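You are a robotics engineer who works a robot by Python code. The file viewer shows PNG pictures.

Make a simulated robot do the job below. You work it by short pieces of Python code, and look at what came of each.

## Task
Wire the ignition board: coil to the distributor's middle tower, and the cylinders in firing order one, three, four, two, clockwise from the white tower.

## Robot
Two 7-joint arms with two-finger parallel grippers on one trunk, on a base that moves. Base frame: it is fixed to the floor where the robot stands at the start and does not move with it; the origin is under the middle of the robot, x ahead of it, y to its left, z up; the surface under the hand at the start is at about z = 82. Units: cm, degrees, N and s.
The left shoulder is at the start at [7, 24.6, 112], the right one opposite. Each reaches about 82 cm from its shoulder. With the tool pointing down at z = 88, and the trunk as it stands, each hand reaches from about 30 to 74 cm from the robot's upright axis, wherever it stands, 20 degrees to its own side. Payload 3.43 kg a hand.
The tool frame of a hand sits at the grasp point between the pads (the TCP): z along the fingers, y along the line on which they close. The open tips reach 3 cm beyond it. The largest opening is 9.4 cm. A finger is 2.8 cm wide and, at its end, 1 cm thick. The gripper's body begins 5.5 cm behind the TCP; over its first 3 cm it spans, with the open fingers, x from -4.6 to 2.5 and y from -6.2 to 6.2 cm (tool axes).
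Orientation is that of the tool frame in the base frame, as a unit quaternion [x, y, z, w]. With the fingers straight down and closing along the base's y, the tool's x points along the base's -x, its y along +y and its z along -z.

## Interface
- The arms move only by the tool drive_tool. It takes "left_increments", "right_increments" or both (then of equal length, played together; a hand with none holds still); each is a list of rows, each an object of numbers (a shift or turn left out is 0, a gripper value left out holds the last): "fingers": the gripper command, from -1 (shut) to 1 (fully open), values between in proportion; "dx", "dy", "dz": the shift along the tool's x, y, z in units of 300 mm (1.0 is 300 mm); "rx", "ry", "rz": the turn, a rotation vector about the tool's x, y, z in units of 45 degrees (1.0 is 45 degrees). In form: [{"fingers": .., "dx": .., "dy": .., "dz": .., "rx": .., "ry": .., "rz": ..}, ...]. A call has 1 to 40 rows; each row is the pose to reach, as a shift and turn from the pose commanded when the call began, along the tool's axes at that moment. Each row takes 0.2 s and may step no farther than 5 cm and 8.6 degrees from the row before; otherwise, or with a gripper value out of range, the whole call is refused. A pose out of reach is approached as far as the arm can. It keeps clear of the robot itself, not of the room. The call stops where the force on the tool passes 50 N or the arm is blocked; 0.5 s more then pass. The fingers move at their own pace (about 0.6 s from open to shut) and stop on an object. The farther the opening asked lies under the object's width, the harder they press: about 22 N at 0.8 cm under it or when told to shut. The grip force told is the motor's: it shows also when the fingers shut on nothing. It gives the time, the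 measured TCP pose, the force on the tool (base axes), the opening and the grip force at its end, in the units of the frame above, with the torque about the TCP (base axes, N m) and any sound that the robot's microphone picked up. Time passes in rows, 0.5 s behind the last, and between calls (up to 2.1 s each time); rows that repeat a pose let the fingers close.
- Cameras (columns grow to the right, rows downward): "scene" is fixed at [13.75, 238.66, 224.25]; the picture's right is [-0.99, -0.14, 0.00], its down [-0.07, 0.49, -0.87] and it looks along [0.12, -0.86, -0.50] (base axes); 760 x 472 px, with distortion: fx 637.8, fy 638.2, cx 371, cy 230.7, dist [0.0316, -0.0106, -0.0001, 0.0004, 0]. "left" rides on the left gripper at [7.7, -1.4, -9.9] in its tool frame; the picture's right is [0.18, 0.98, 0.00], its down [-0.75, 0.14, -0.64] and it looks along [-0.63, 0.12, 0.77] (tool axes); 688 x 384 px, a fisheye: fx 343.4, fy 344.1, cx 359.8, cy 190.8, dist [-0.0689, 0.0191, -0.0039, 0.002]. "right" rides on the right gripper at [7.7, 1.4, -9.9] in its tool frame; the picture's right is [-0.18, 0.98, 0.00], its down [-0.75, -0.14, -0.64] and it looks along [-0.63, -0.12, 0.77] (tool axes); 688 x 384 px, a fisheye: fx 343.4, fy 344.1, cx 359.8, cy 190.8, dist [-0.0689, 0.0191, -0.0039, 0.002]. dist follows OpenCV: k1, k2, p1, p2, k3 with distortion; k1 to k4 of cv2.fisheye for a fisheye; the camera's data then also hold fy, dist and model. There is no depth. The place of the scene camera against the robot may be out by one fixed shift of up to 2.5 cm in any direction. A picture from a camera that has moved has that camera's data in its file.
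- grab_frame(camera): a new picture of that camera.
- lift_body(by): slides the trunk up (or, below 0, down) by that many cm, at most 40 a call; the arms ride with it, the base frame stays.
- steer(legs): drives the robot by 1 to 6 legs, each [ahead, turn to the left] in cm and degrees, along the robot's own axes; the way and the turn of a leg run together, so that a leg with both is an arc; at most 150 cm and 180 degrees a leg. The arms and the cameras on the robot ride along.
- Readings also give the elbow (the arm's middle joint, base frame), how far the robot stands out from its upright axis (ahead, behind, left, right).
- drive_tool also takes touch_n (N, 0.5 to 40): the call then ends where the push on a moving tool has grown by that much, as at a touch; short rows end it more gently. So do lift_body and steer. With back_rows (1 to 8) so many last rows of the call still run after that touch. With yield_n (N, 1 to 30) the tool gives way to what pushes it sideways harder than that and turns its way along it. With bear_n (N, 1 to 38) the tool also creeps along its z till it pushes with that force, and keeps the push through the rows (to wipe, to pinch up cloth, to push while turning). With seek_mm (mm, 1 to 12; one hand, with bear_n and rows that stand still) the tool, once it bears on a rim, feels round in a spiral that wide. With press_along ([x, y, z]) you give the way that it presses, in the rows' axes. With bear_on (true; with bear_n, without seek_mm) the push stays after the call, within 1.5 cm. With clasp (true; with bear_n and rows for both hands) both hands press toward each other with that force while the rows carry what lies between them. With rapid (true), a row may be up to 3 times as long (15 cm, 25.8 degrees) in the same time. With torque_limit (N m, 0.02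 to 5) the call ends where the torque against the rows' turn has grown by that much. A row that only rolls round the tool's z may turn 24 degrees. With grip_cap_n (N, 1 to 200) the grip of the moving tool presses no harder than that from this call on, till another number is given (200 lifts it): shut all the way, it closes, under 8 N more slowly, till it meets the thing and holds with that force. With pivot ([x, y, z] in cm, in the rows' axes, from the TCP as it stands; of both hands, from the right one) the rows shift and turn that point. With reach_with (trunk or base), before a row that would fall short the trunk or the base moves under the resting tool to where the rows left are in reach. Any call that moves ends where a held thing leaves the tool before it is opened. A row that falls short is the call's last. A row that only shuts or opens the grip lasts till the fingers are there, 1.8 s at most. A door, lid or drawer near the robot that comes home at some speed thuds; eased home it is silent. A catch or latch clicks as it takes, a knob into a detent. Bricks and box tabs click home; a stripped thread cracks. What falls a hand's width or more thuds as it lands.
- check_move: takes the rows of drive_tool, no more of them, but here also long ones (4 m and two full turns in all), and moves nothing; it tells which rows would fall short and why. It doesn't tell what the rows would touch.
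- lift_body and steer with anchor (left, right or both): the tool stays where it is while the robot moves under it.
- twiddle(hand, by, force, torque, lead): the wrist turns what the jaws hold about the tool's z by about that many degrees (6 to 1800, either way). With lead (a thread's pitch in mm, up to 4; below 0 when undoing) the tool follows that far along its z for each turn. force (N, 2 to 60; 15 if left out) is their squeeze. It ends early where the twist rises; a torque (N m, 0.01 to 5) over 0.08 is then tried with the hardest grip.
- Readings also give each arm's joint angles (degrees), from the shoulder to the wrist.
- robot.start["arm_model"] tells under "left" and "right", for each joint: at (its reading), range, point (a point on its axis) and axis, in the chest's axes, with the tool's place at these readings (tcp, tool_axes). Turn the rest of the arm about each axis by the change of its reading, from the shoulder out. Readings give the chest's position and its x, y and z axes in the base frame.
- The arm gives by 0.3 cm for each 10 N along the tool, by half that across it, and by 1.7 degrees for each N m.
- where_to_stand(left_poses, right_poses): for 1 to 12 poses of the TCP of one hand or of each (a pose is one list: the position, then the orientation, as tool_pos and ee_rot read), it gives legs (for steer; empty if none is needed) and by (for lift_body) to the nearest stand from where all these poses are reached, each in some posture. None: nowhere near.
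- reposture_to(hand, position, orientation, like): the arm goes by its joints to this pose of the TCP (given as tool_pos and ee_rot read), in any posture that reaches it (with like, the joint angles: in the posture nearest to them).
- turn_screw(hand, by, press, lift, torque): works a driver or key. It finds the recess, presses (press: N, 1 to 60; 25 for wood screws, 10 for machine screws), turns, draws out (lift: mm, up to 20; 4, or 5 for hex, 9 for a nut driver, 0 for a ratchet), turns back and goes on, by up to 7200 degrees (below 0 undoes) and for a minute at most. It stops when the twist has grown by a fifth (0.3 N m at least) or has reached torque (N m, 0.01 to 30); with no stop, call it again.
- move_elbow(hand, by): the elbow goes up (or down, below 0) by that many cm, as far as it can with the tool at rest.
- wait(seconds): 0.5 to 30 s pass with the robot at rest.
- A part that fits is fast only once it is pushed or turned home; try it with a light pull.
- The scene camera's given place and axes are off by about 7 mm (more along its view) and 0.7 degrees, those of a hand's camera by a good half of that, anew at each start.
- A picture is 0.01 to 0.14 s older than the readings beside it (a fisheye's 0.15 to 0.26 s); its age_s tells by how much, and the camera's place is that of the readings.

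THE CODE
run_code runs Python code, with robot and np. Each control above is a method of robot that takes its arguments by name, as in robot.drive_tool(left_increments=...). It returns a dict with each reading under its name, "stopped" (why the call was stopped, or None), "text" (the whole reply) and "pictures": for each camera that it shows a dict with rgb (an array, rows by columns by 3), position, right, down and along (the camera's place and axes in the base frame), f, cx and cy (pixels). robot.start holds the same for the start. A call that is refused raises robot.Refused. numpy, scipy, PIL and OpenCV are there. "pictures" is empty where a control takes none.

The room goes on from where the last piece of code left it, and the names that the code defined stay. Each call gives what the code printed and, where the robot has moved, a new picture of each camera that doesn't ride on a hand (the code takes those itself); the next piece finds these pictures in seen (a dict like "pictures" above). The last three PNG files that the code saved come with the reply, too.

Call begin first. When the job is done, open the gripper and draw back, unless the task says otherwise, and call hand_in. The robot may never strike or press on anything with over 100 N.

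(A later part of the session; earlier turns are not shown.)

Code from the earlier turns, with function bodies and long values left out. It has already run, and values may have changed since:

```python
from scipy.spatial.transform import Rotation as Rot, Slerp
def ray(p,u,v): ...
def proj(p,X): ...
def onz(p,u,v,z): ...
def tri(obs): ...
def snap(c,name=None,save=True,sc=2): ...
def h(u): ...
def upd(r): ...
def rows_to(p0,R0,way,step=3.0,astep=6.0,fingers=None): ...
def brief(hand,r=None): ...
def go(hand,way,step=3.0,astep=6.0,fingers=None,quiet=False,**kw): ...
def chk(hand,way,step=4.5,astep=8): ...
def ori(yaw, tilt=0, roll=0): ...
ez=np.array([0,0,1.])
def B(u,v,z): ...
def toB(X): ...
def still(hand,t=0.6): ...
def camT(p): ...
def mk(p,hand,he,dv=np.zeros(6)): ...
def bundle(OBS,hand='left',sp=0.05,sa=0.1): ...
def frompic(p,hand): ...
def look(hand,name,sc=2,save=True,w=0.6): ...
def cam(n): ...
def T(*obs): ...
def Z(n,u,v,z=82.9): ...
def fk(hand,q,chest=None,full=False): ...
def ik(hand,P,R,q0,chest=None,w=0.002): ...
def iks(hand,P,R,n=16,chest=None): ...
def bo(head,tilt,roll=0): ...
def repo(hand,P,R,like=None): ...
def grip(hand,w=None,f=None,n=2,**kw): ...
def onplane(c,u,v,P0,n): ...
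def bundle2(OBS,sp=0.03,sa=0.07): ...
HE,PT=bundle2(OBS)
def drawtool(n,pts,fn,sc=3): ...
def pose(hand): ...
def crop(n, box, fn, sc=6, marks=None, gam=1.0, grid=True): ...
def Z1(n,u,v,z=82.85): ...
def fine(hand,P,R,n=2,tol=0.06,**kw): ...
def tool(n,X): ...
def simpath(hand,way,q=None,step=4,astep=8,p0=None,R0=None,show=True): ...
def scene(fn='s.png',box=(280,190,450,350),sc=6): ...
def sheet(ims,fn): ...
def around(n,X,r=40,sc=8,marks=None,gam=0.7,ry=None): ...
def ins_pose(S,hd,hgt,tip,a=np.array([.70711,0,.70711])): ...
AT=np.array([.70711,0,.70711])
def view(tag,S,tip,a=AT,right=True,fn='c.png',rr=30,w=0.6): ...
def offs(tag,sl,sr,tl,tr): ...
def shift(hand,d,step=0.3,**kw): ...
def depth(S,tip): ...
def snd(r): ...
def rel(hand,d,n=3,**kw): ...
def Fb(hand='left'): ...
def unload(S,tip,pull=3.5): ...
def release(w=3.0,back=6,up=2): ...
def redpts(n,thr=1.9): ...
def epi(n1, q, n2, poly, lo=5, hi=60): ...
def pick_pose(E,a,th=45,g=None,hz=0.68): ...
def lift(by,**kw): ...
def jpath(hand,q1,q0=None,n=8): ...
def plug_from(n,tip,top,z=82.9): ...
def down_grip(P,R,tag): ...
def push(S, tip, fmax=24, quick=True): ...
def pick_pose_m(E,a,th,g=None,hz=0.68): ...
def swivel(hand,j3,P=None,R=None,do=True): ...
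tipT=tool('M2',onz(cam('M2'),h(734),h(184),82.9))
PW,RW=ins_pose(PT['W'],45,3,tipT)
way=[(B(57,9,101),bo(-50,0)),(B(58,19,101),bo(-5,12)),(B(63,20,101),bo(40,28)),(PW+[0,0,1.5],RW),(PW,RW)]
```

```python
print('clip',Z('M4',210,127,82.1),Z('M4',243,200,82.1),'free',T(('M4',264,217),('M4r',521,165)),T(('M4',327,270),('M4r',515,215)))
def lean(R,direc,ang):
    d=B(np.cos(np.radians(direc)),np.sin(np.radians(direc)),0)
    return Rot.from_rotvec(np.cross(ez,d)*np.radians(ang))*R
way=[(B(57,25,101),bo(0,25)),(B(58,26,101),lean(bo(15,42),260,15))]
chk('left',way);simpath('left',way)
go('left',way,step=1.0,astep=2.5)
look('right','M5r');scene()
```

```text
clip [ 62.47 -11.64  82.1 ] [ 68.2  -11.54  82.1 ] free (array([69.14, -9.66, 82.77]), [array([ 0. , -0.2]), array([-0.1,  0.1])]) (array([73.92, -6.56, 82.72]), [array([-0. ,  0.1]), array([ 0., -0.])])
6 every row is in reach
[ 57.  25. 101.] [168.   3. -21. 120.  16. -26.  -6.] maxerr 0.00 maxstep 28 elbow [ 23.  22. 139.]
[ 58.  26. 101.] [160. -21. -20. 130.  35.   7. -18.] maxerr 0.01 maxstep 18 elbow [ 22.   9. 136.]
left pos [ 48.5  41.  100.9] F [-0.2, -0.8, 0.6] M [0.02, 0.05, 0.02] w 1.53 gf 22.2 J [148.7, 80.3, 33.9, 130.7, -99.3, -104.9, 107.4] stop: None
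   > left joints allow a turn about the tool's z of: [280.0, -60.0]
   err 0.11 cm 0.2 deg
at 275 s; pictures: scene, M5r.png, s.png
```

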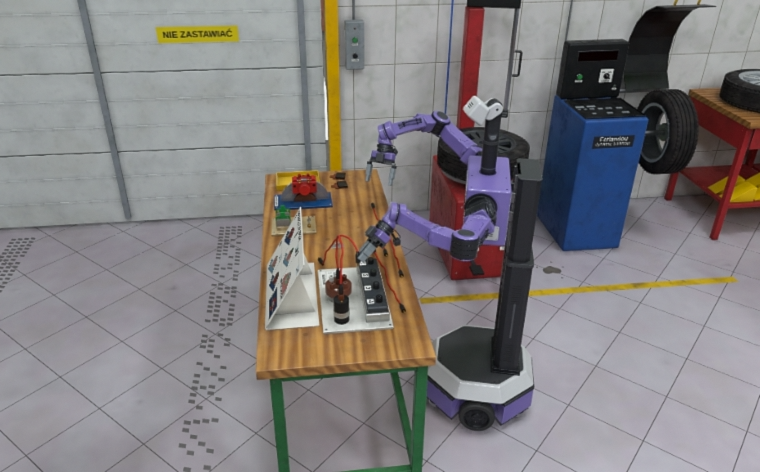

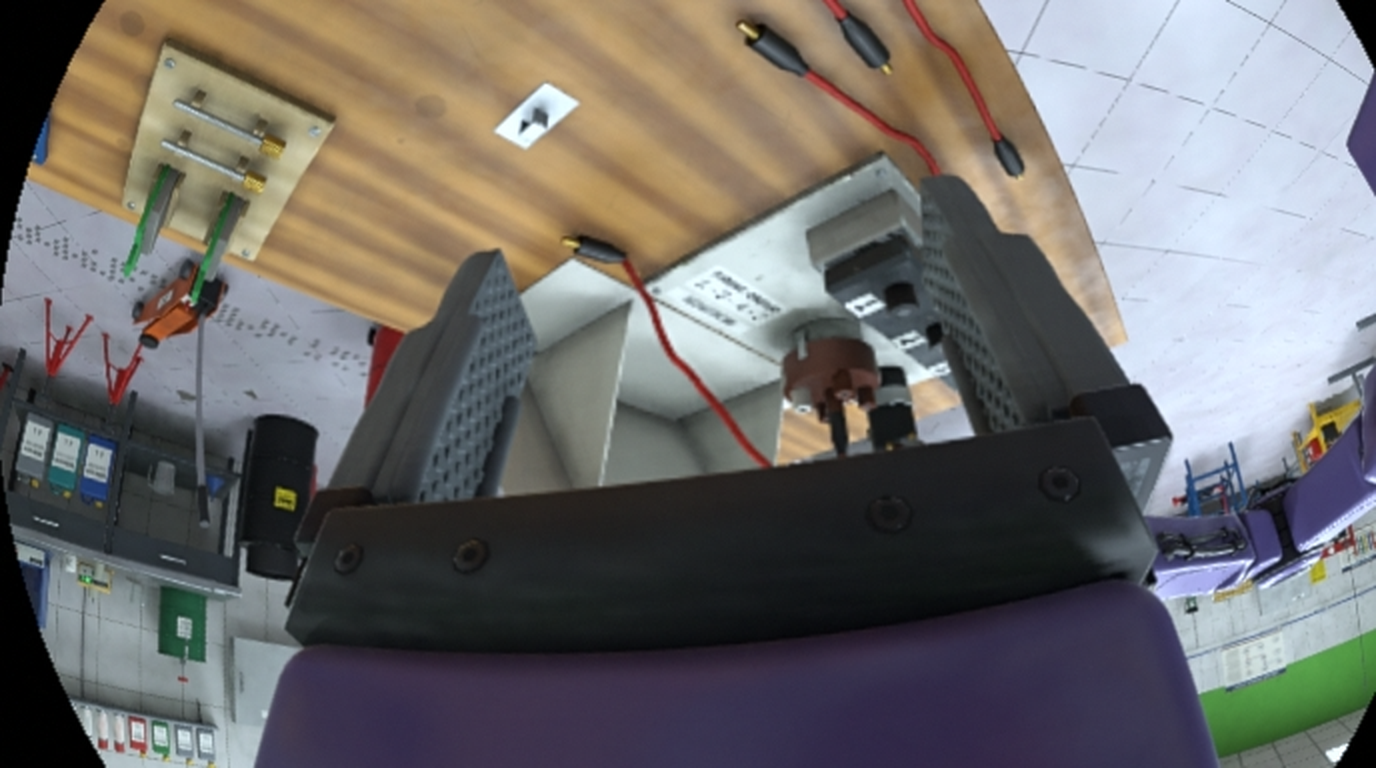

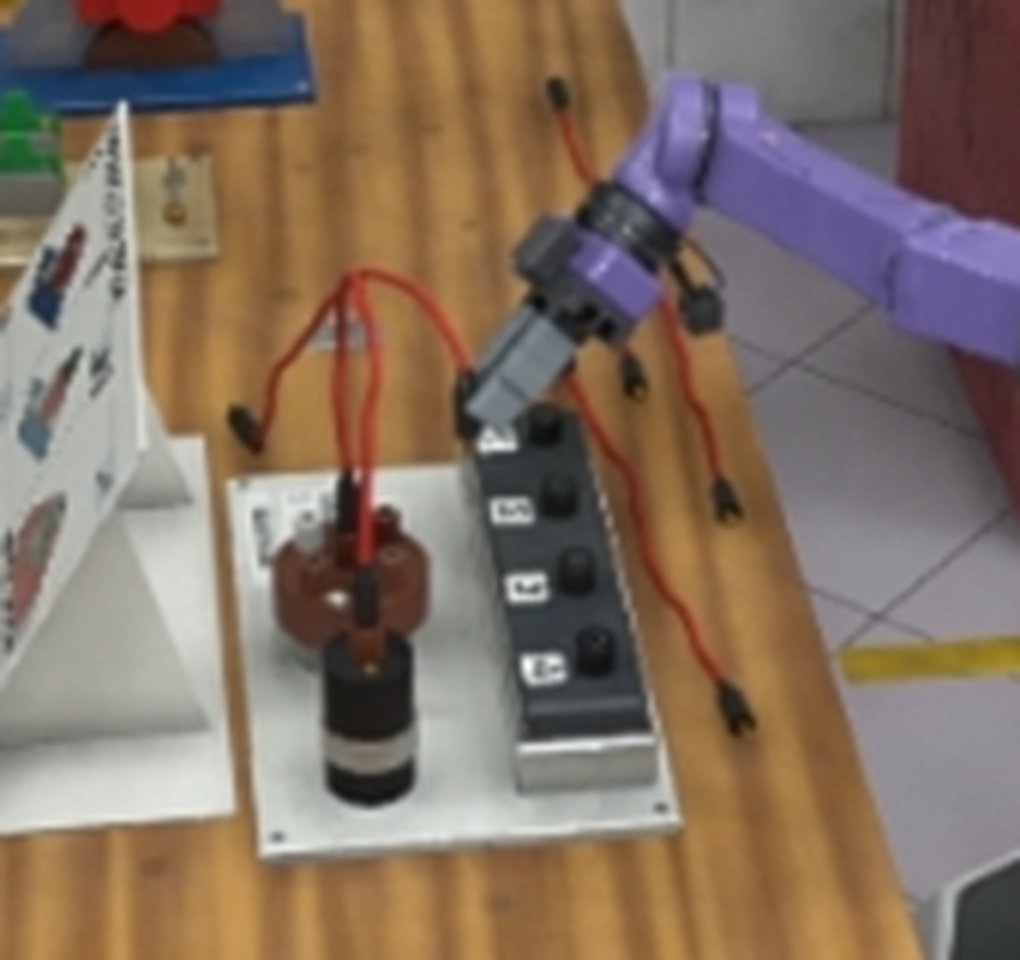

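```python
way=[(B(59,24,108),lean(bo(20,42),255,18))]
chk('left',way)
go('left',way,step=0.5,astep=2)
still('left',2)
look('right','M6r');scene()
```

```text
2 every row is in reach
left pos [ 50.07  39.52 107.95] F [-0.6, 0.3, -0.4] M [0.04, 0.05, 0.02] w 1.53 gf 21.9 J [149.7, 68.1, 40.2, 125.6, -86.8, -112.5, 115.9] stop: None
   > left joints allow a turn about the tool's z of: [280.0, -50.0]
   err 0.05 cm 0.2 deg
at 281 s; pictures: scene, M6r.png, s.png
```

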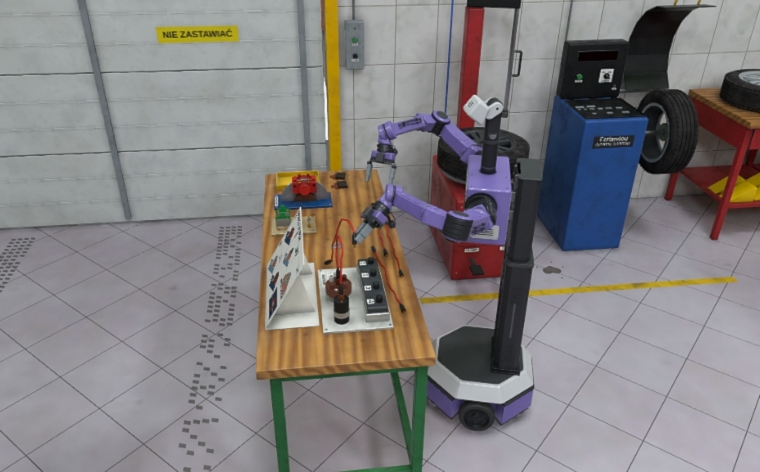

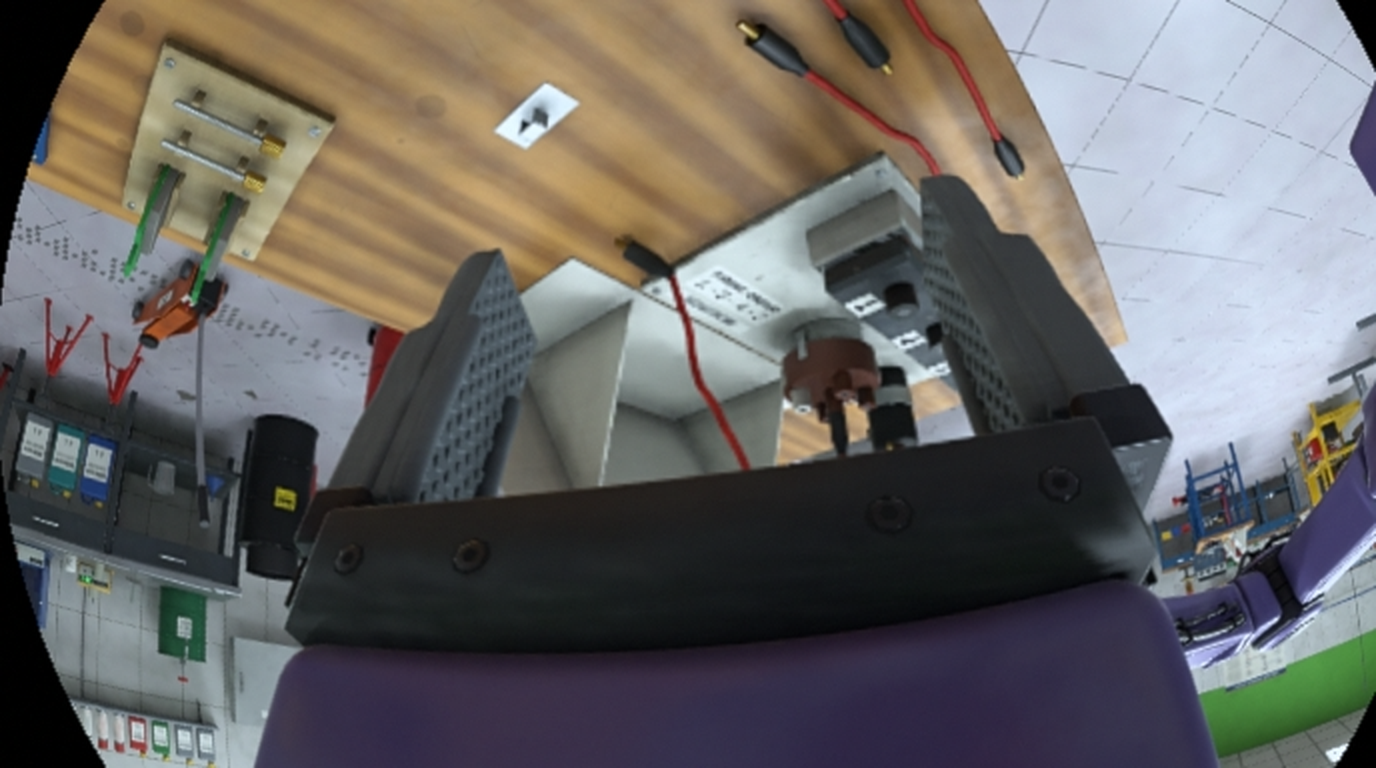

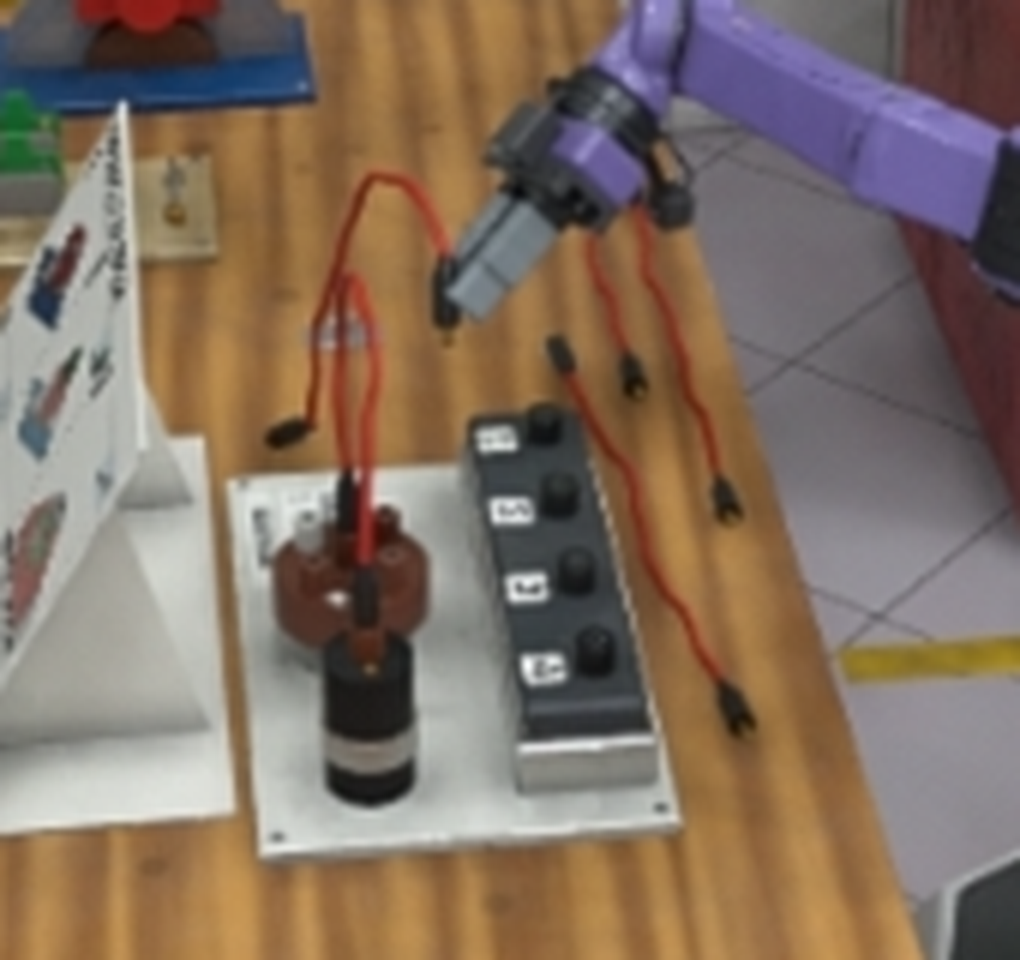

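```python
PW,RW=ins_pose(PT['W'],42,3,tipT)
way=[(B(52,19,108),lean(bo(10,30),255,20)),(B(56,20,102),lean(bo(20,38),255,12)),(B(64,20,100),bo(38,45)),(PW+[0,0,0.5],RW),(PW,RW)]
chk('left',way+[(PW-[0,0,5],RW)])
go('left',way[:2],step=0.7,astep=2.5)
look('right','M7r');scene()
```

```text
12 every row is in reach
left pos [ 48.33  34.96 102.  ] F [0.2, 0.2, 0.4] M [-0.01, -0.01, 0.01] w 1.53 gf 22.0 J [145.0, 64.0, 39.5, 129.6, -83.5, -107.3, 126.2] stop: None
   > left joints allow a turn about the tool's z of: [300.0, -40.0]
   err 0.07 cm 0.3 deg
at 287 s; pictures: scene, M7r.png, s.png
```

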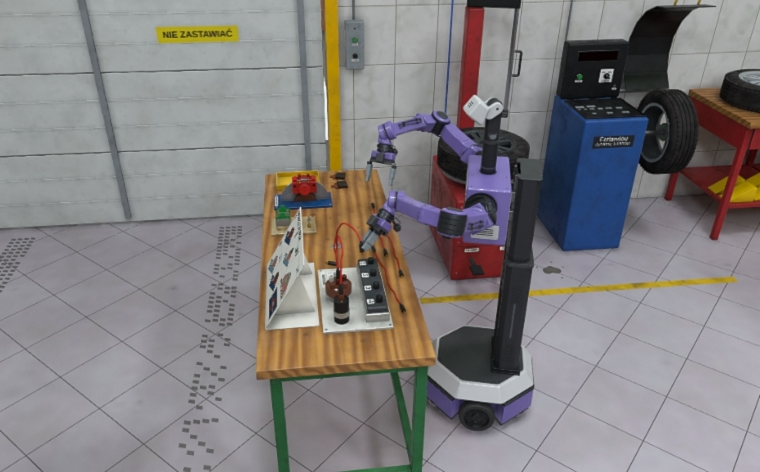

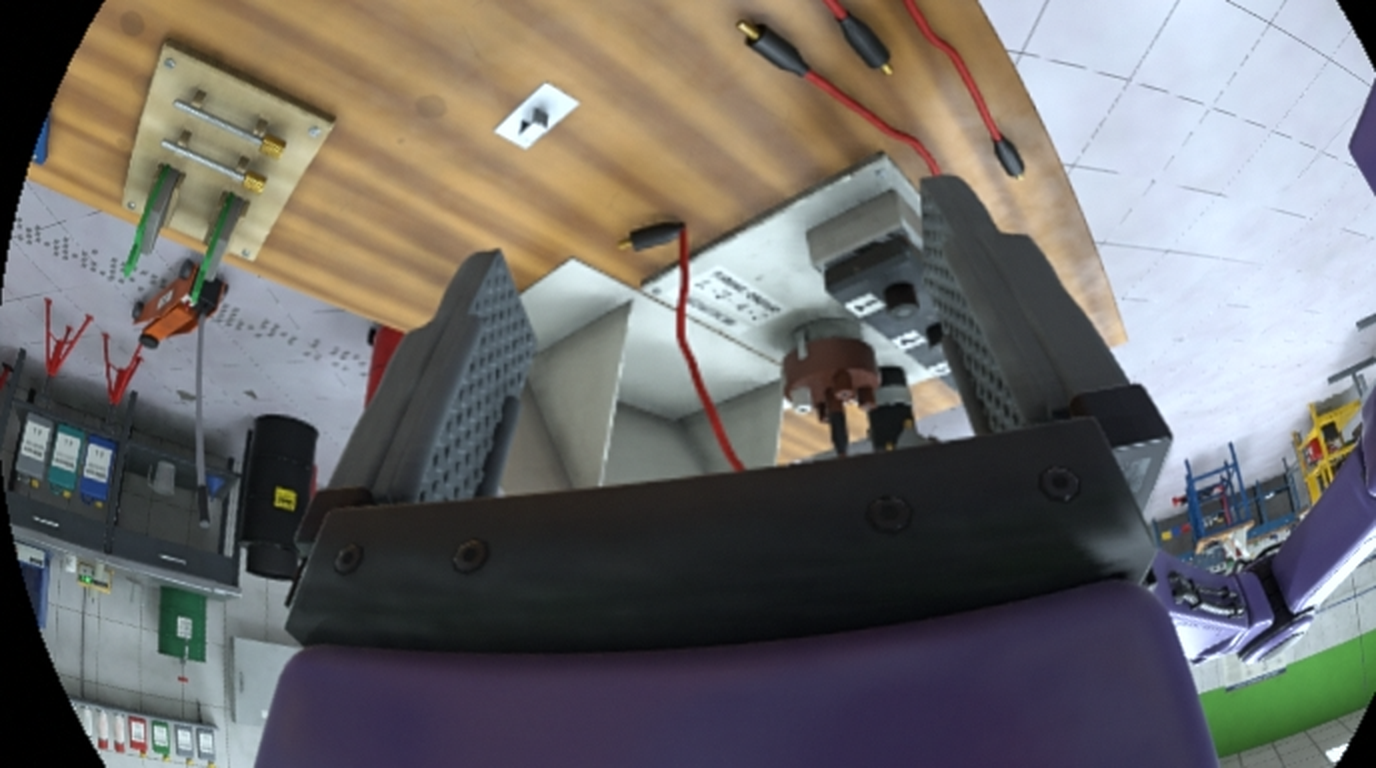

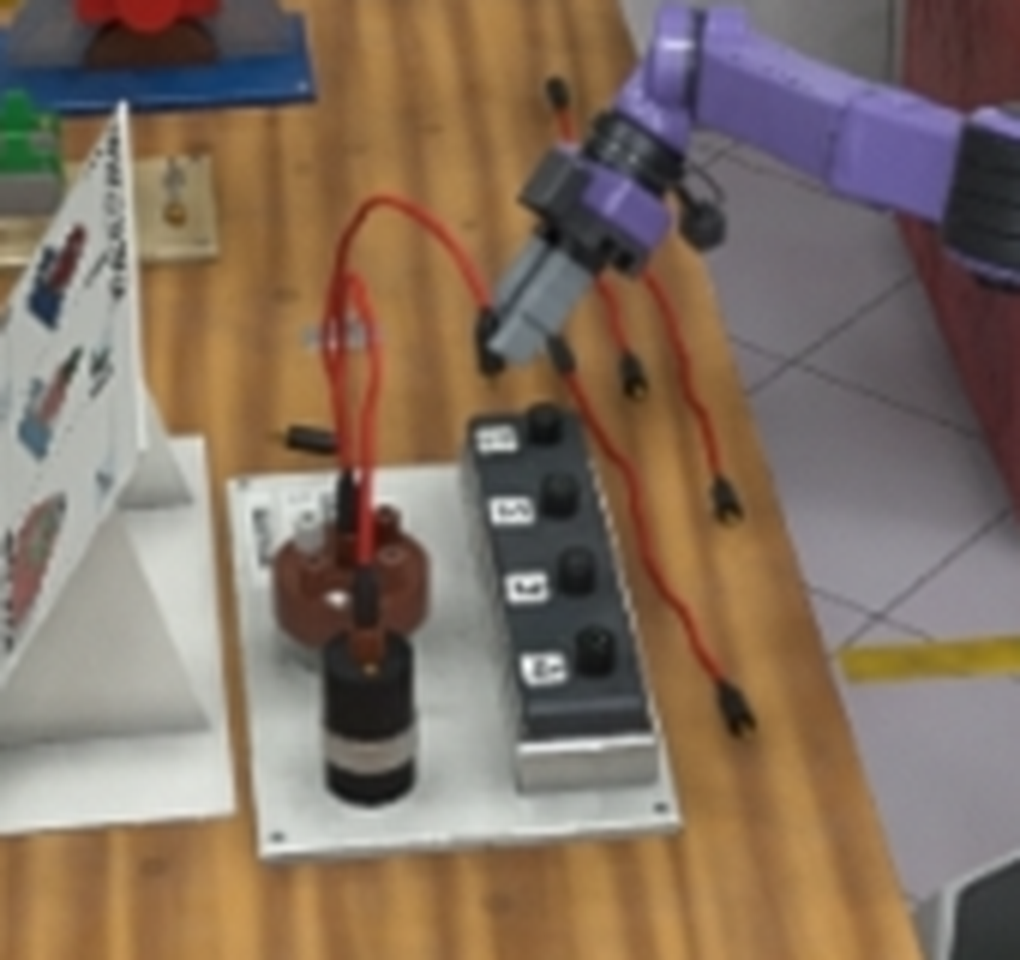

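```python
go('left',way[2:],step=0.8,astep=2.5)
go('right',(B(56,-12,107),bo(72,42)),quiet=True)
look('left','M8');look('right','M8r',w=0);scene()
```

```text
left pos [59.19 41.93 99.03] F [0.6, -1.0, -1.2] M [0.01, 0.02, 0.01] w 1.53 gf 22.5 J [129.3, 51.0, 41.7, 98.2, -85.7, -94.1, 131.6] stop: None
   > left joints allow a turn about the tool's z of: [300.0, -40.0]
   err 0.10 cm 0.4 deg
at 294 s; pictures: scene, M8.png, M8r.png, s.png
```

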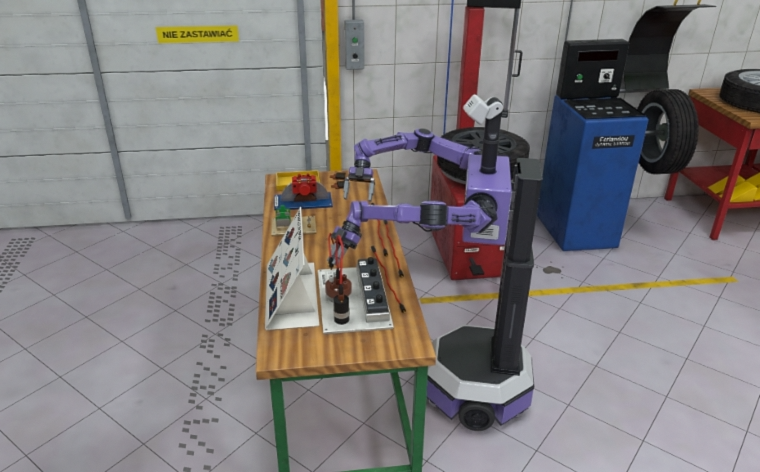

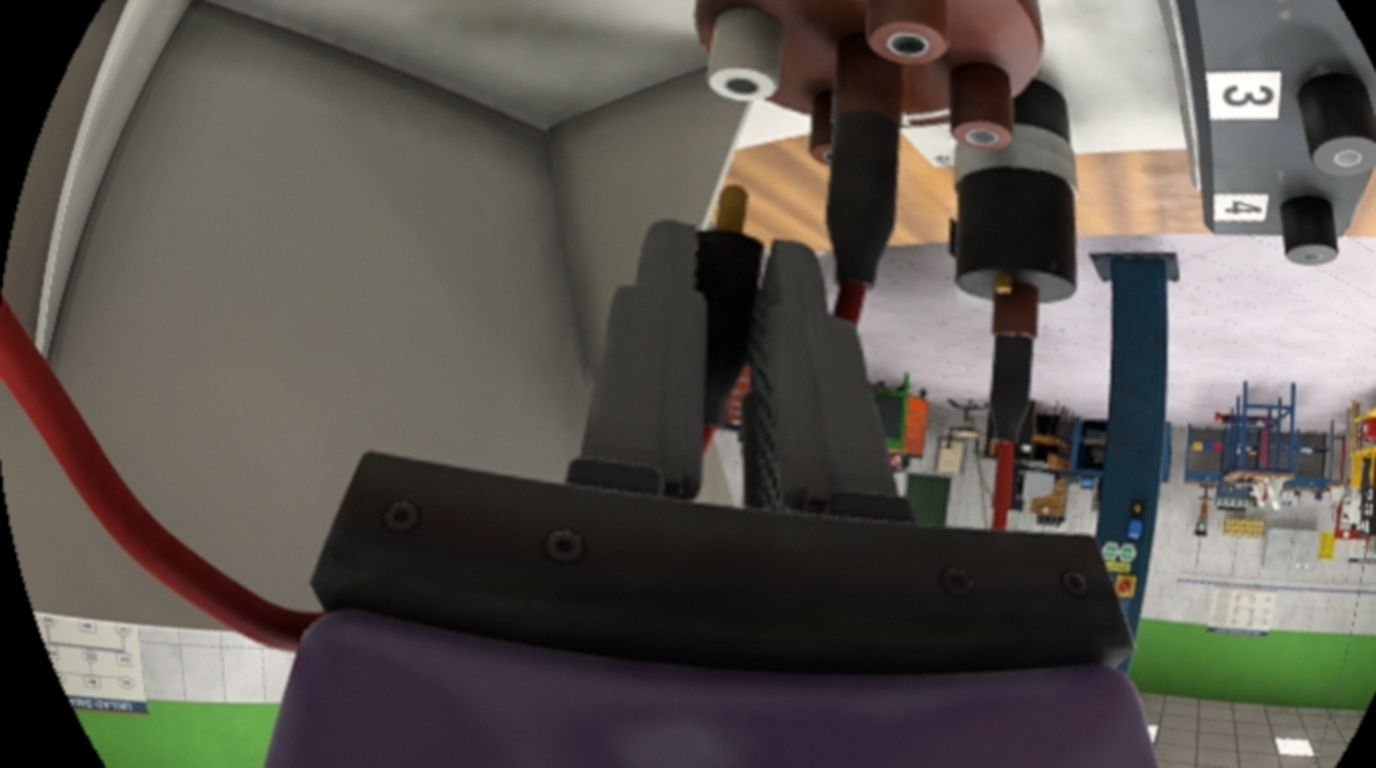

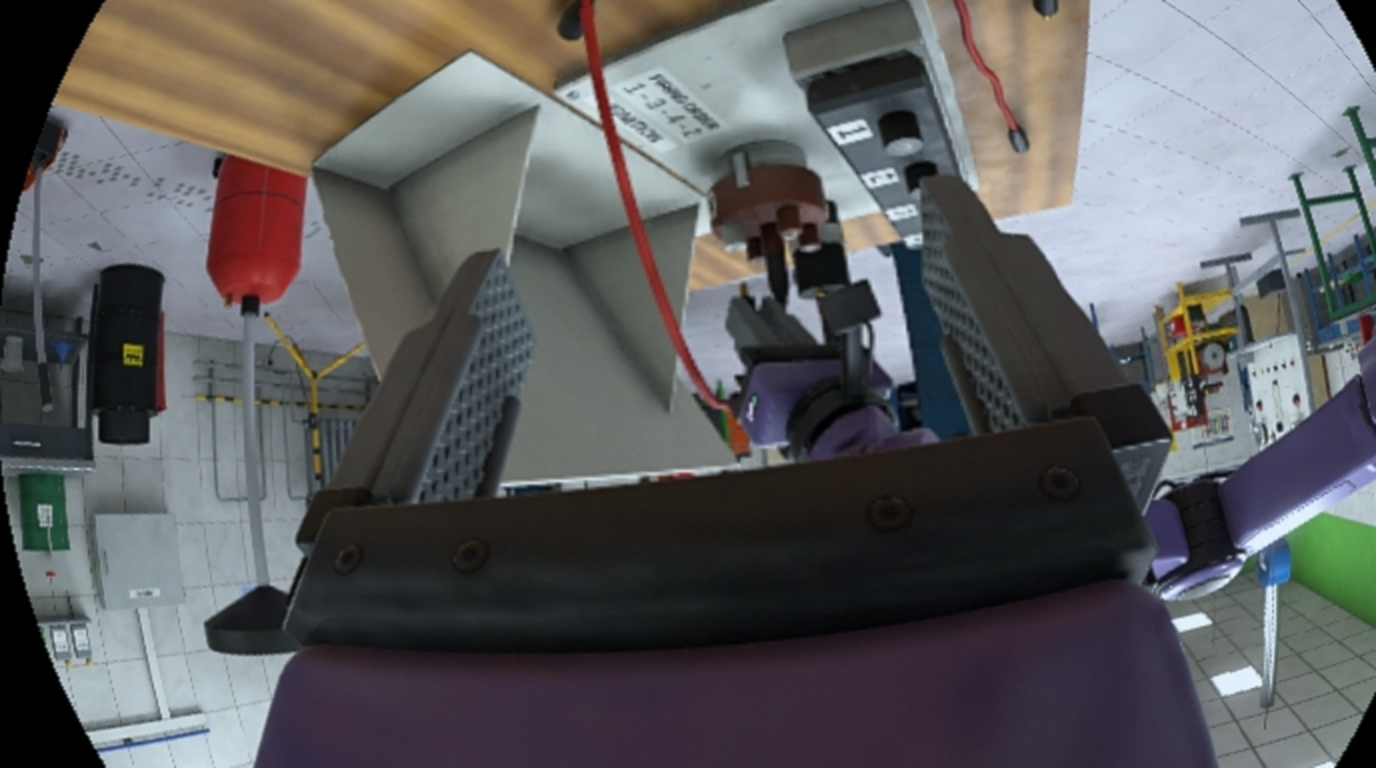

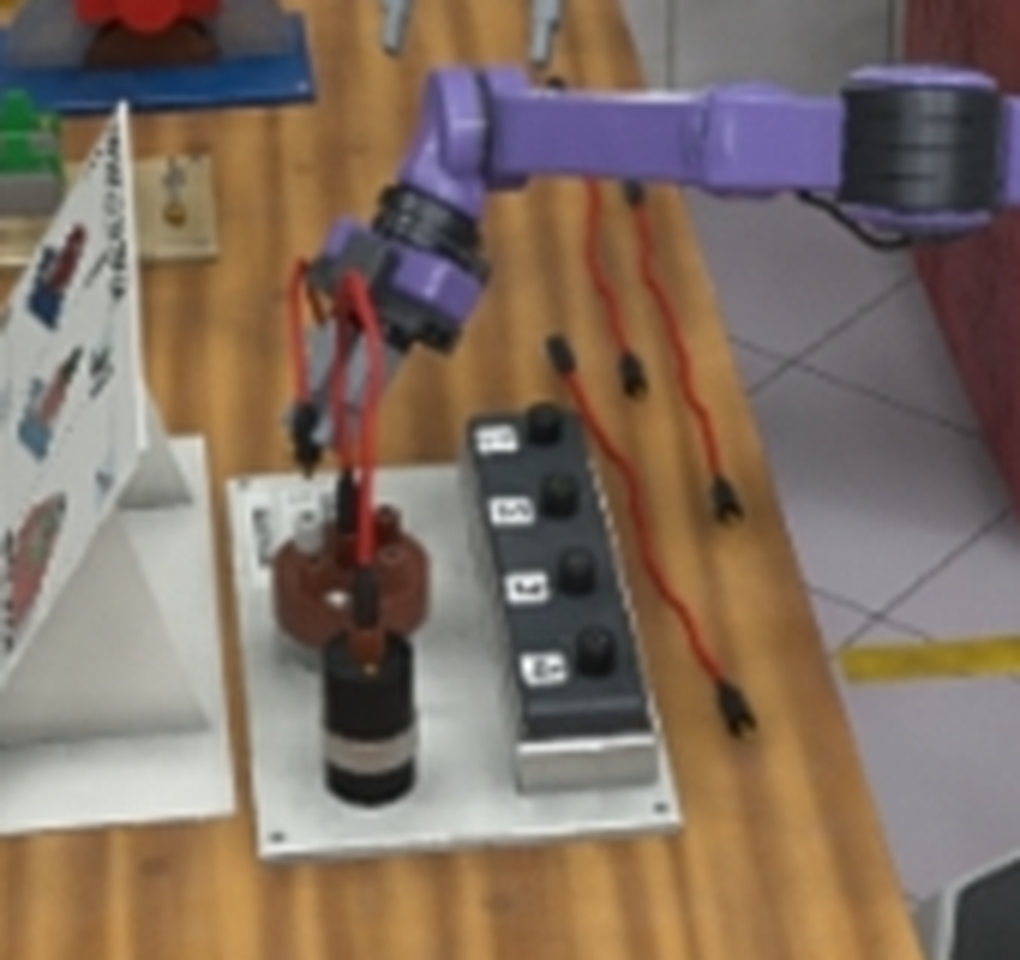

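```python
go('right',(B(60,-12,105),bo(78,42)),quiet=True)
P,R=ins_pose(PT['W'],42,0.6,tipT)
go('left',(P,R),step=0.5,touch_n=4,quiet=True)
view('M9',PT['W'],tipT,AT,rr=24)
```

```text
tip-socket (bench) [0.18 0.11 0.57] axis [-0.  0. -1.] F [-0.04  0.22 -0.9 ] socket px [369.62  79.98] tip px [366.75  91.75]
at 297 s; pictures: scene, c.png
```

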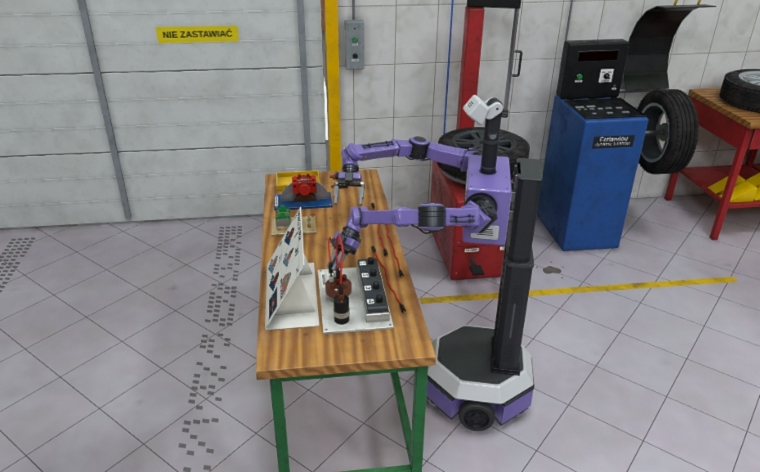

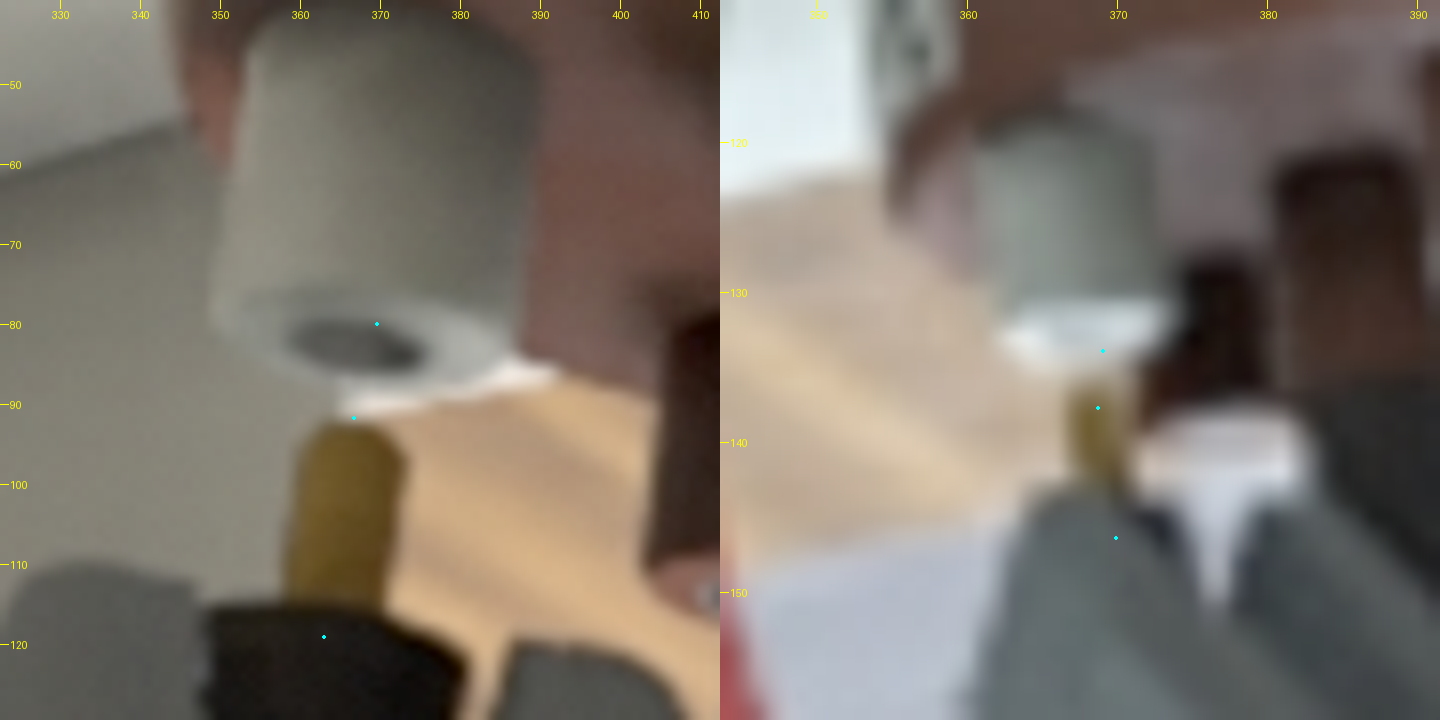

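```python
d=offs('M9',(367.2,82.7),(367.7,132.3),(366.7,92),(368.4,136.3))
shift('left',B(-0.03,-0.07,-0.15),quiet=True)
ok=push(PT['W'],tipT);print(ok)
view('M10',PT['W'],tipT,AT,rr=24)
```

```text
socket [70.54 25.69 91.16] tip [70.48 25.66 91.78] socket-tip [ 0.06  0.03 -0.62] [array([ 1.1, -3.5]), array([-0.2,  1.1])] [array([ 0.6, -2.2]), array([-0.1,  0.7])]
left pos [59.2  41.75 95.35] F [-3.2, -0.4, 0.1] M [0.03, 0.07, 0.04] w 1.53 gf 22.0 J [125.0, 49.6, 40.3, 97.5, -89.4, -90.2, 134.5] stop: stopped in row 21 (left hand): the force on the tool changed by as much as was asked; the commanded pose now lies on the row's line, as far along as the tool got
   > left joints allow a turn about the tool's z of: [300.0, -30.0]
   > stopped in row 21 (left hand): the force on the tool changed by as much as was asked; the commanded pose now lies on the row's line, as far along as the tool got
   err 0.81 cm 0.2 deg
guard [-0.07 -0.19 -0.7 ] [-3.19  0.5   0.1 ]
   [-0.04 -0.01 -0.76] [-1.4   0.92  4.3 ] []
   [ 0.03  0.01 -0.75] [-0.66  2.06  6.6 ] []
   [ 0.07 -0.02 -0.93] [ 0.62  0.34 12.2 ] []
   [ 0.07 -0.01 -0.97] [-0.08  1.17 12.7 ] []
   [-0.09 -0.05 -0.97] [ 0.88  0.89 12.7 ] []
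   [ 0.05 -0.04 -1.24] [-1.22  1.18  9.3 ] ['heard: snap']
  home [-0.02 -0.08 -1.33] [ 0.01  0.41 12.4 ] []
True
tip-socket (bench) [ 0.09 -0.07 -1.4 ] axis [ 0.02  0.01 -1.  ] F [ 0.39  1.35 14.4 ] socket px [365.12 118.86] tip px [366.75  91.75]
at 308 s; pictures: scene, c.png
```

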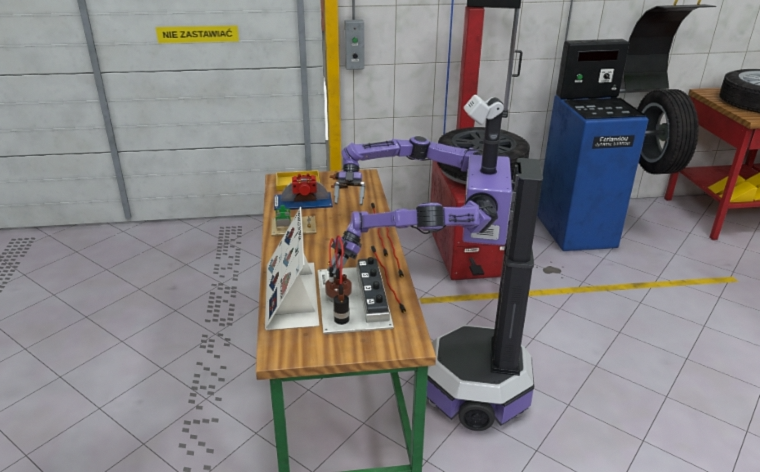

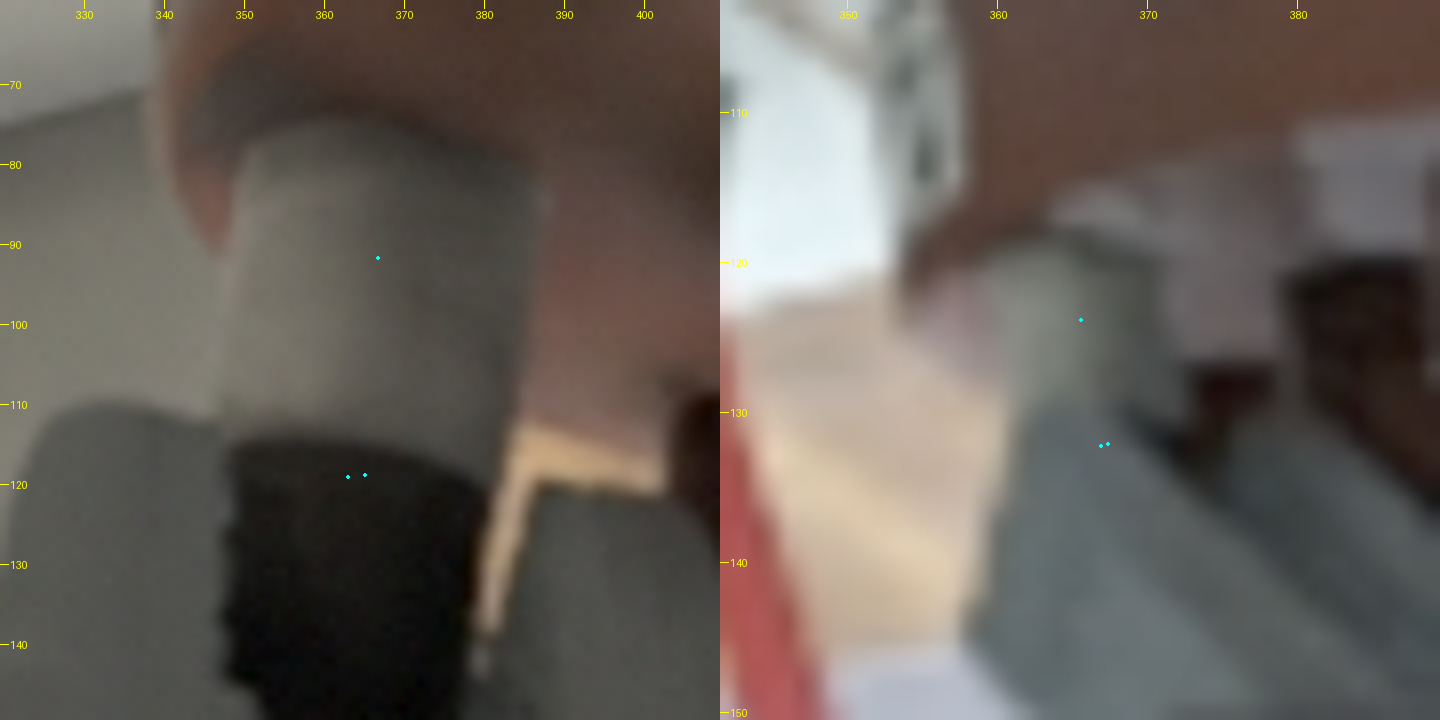

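```python
r=rel('left',[0,0,-0.15]);print(depth(PT['W'],tipT),Fb(),snd(r))
unload(PT['W'],tipT)
go('right',(B(54,-18,105),bo(58,14)),quiet=True)
release(2.5,7,3)
look('right','N1r');look('left','N1',w=0);scene()
```

```text
[ 0.03 -0.15 -1.36] [ 1.09  1.98 16.  ] []
   [-0.02 -0.19 -1.35] [-0.58  0.17  7.8 ] []
   [ 0.01 -0.07 -1.38] [-0.21 -1.08 -2.2 ] []
   [-0.01 -0.12 -1.36] [-0.72 -2.5  -4.4 ] []
pull [-0.01 -0.11 -1.35] [ 0.27 -1.95 -4.3 ]
rest [-0.   -0.11 -1.36] [ 0.59 -3.39 -1.3 ] []
left pos [59.24 41.96 94.68] F [0.0, 0.6, 0.3] M [0.02, 0.0, -0.02] w 2.46 gf 0.0 J [124.8, 49.7, 39.3, 97.8, -90.7, -88.6, 135.0] stop: None
   > left joints allow a turn about the tool's z of: [300.0, -30.0]
left pos [ 56.61  37.75 102.47] F [-1.1, 0.4, 0.2] M [0.0, -0.01, -0.03] w 2.46 gf 0.1 J [136.1, 48.7, 41.2, 105.0, -77.7, -100.7, 138.5] stop: None
   > left joints allow a turn about the tool's z of: [310.0, -30.0]
   err 0.06 cm 0.1 deg
at 321 s; pictures: scene, N1r.png, N1.png, s.png
```

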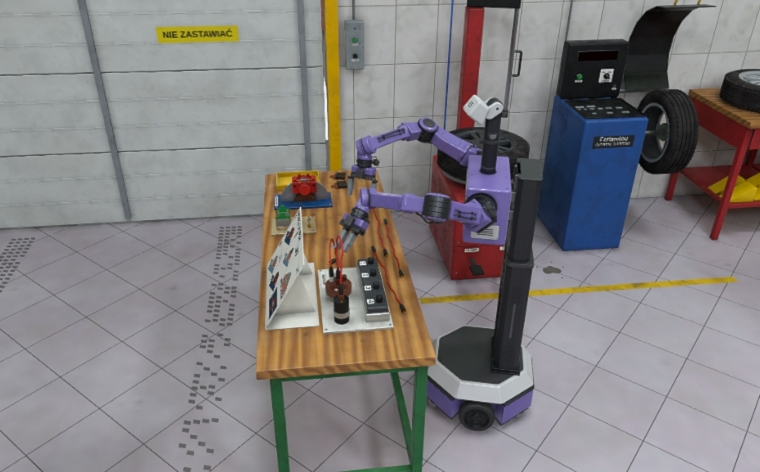

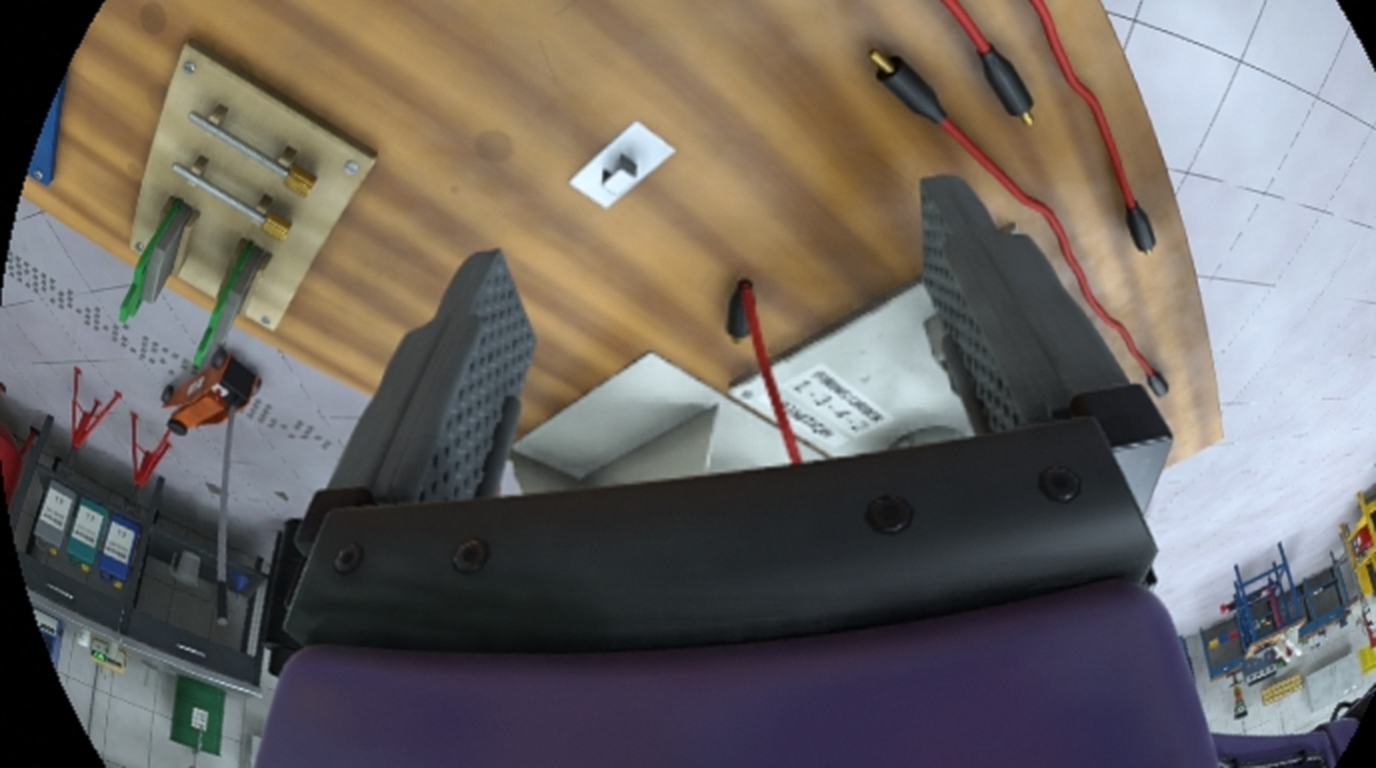

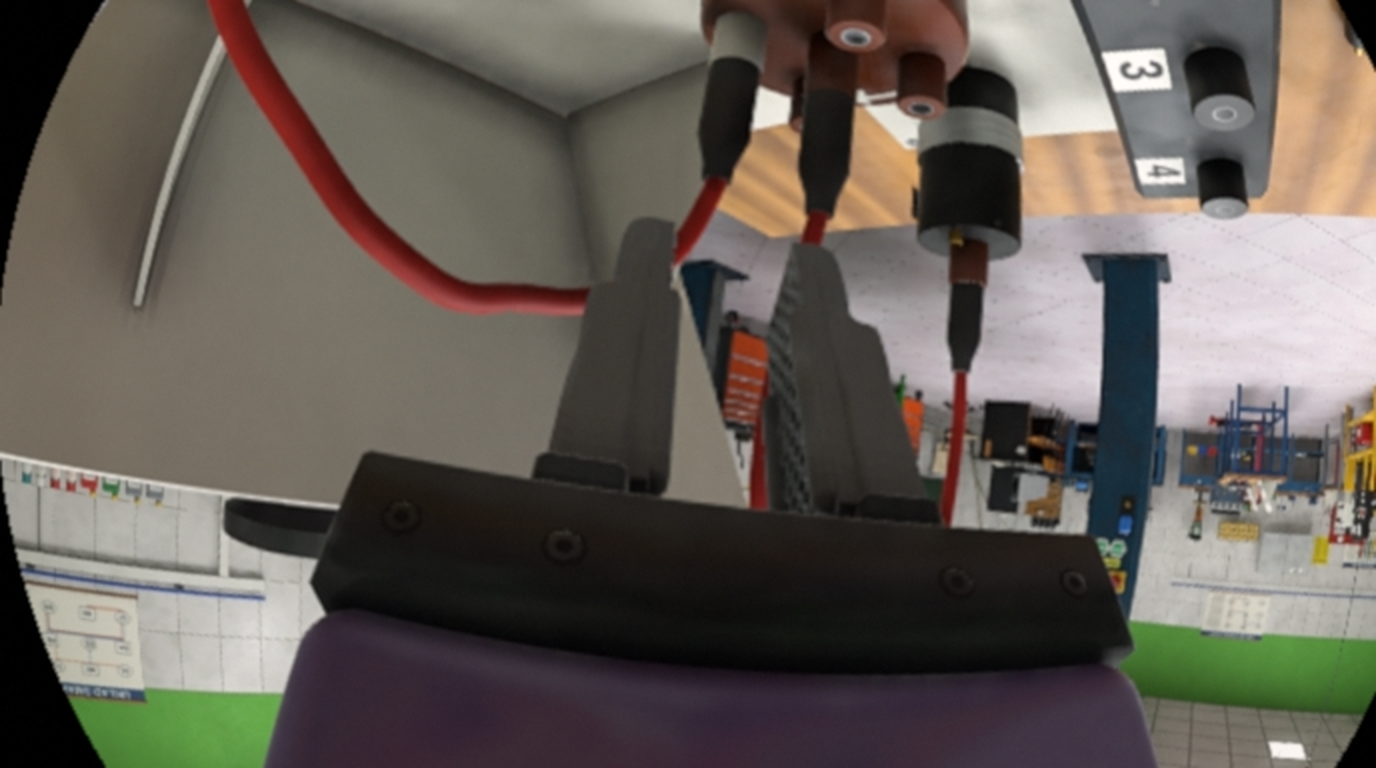

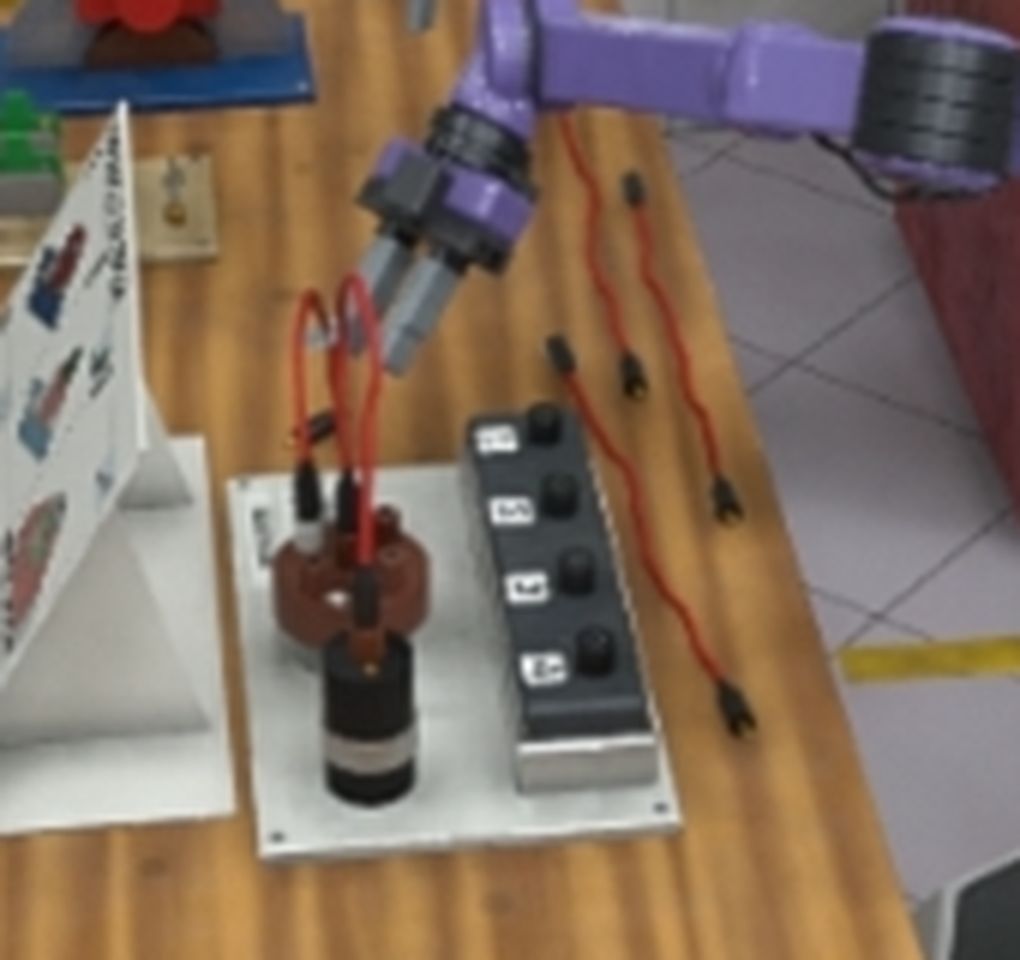

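```python
way=[(B(56,16,104),bo(25,30)),(B(54,6,100),bo(0,14))]
chk('left',way)
go('left',way,fingers=1)
look('left','N2')
```

```text
7 every row is in reach
left pos [50.38 20.82 99.77] F [-0.2, -0.5, -1.1] M [0.03, 0.0, -0.01] w 9.38 gf 0.0 J [129.8, 48.2, 56.6, 112.0, -54.0, -89.8, 99.6] stop: None
   > left joints allow a turn about the tool's z of: [310.0, -150.0]
   err 0.12 cm 0.5 deg
at 324 s; pictures: scene, N2.png
```

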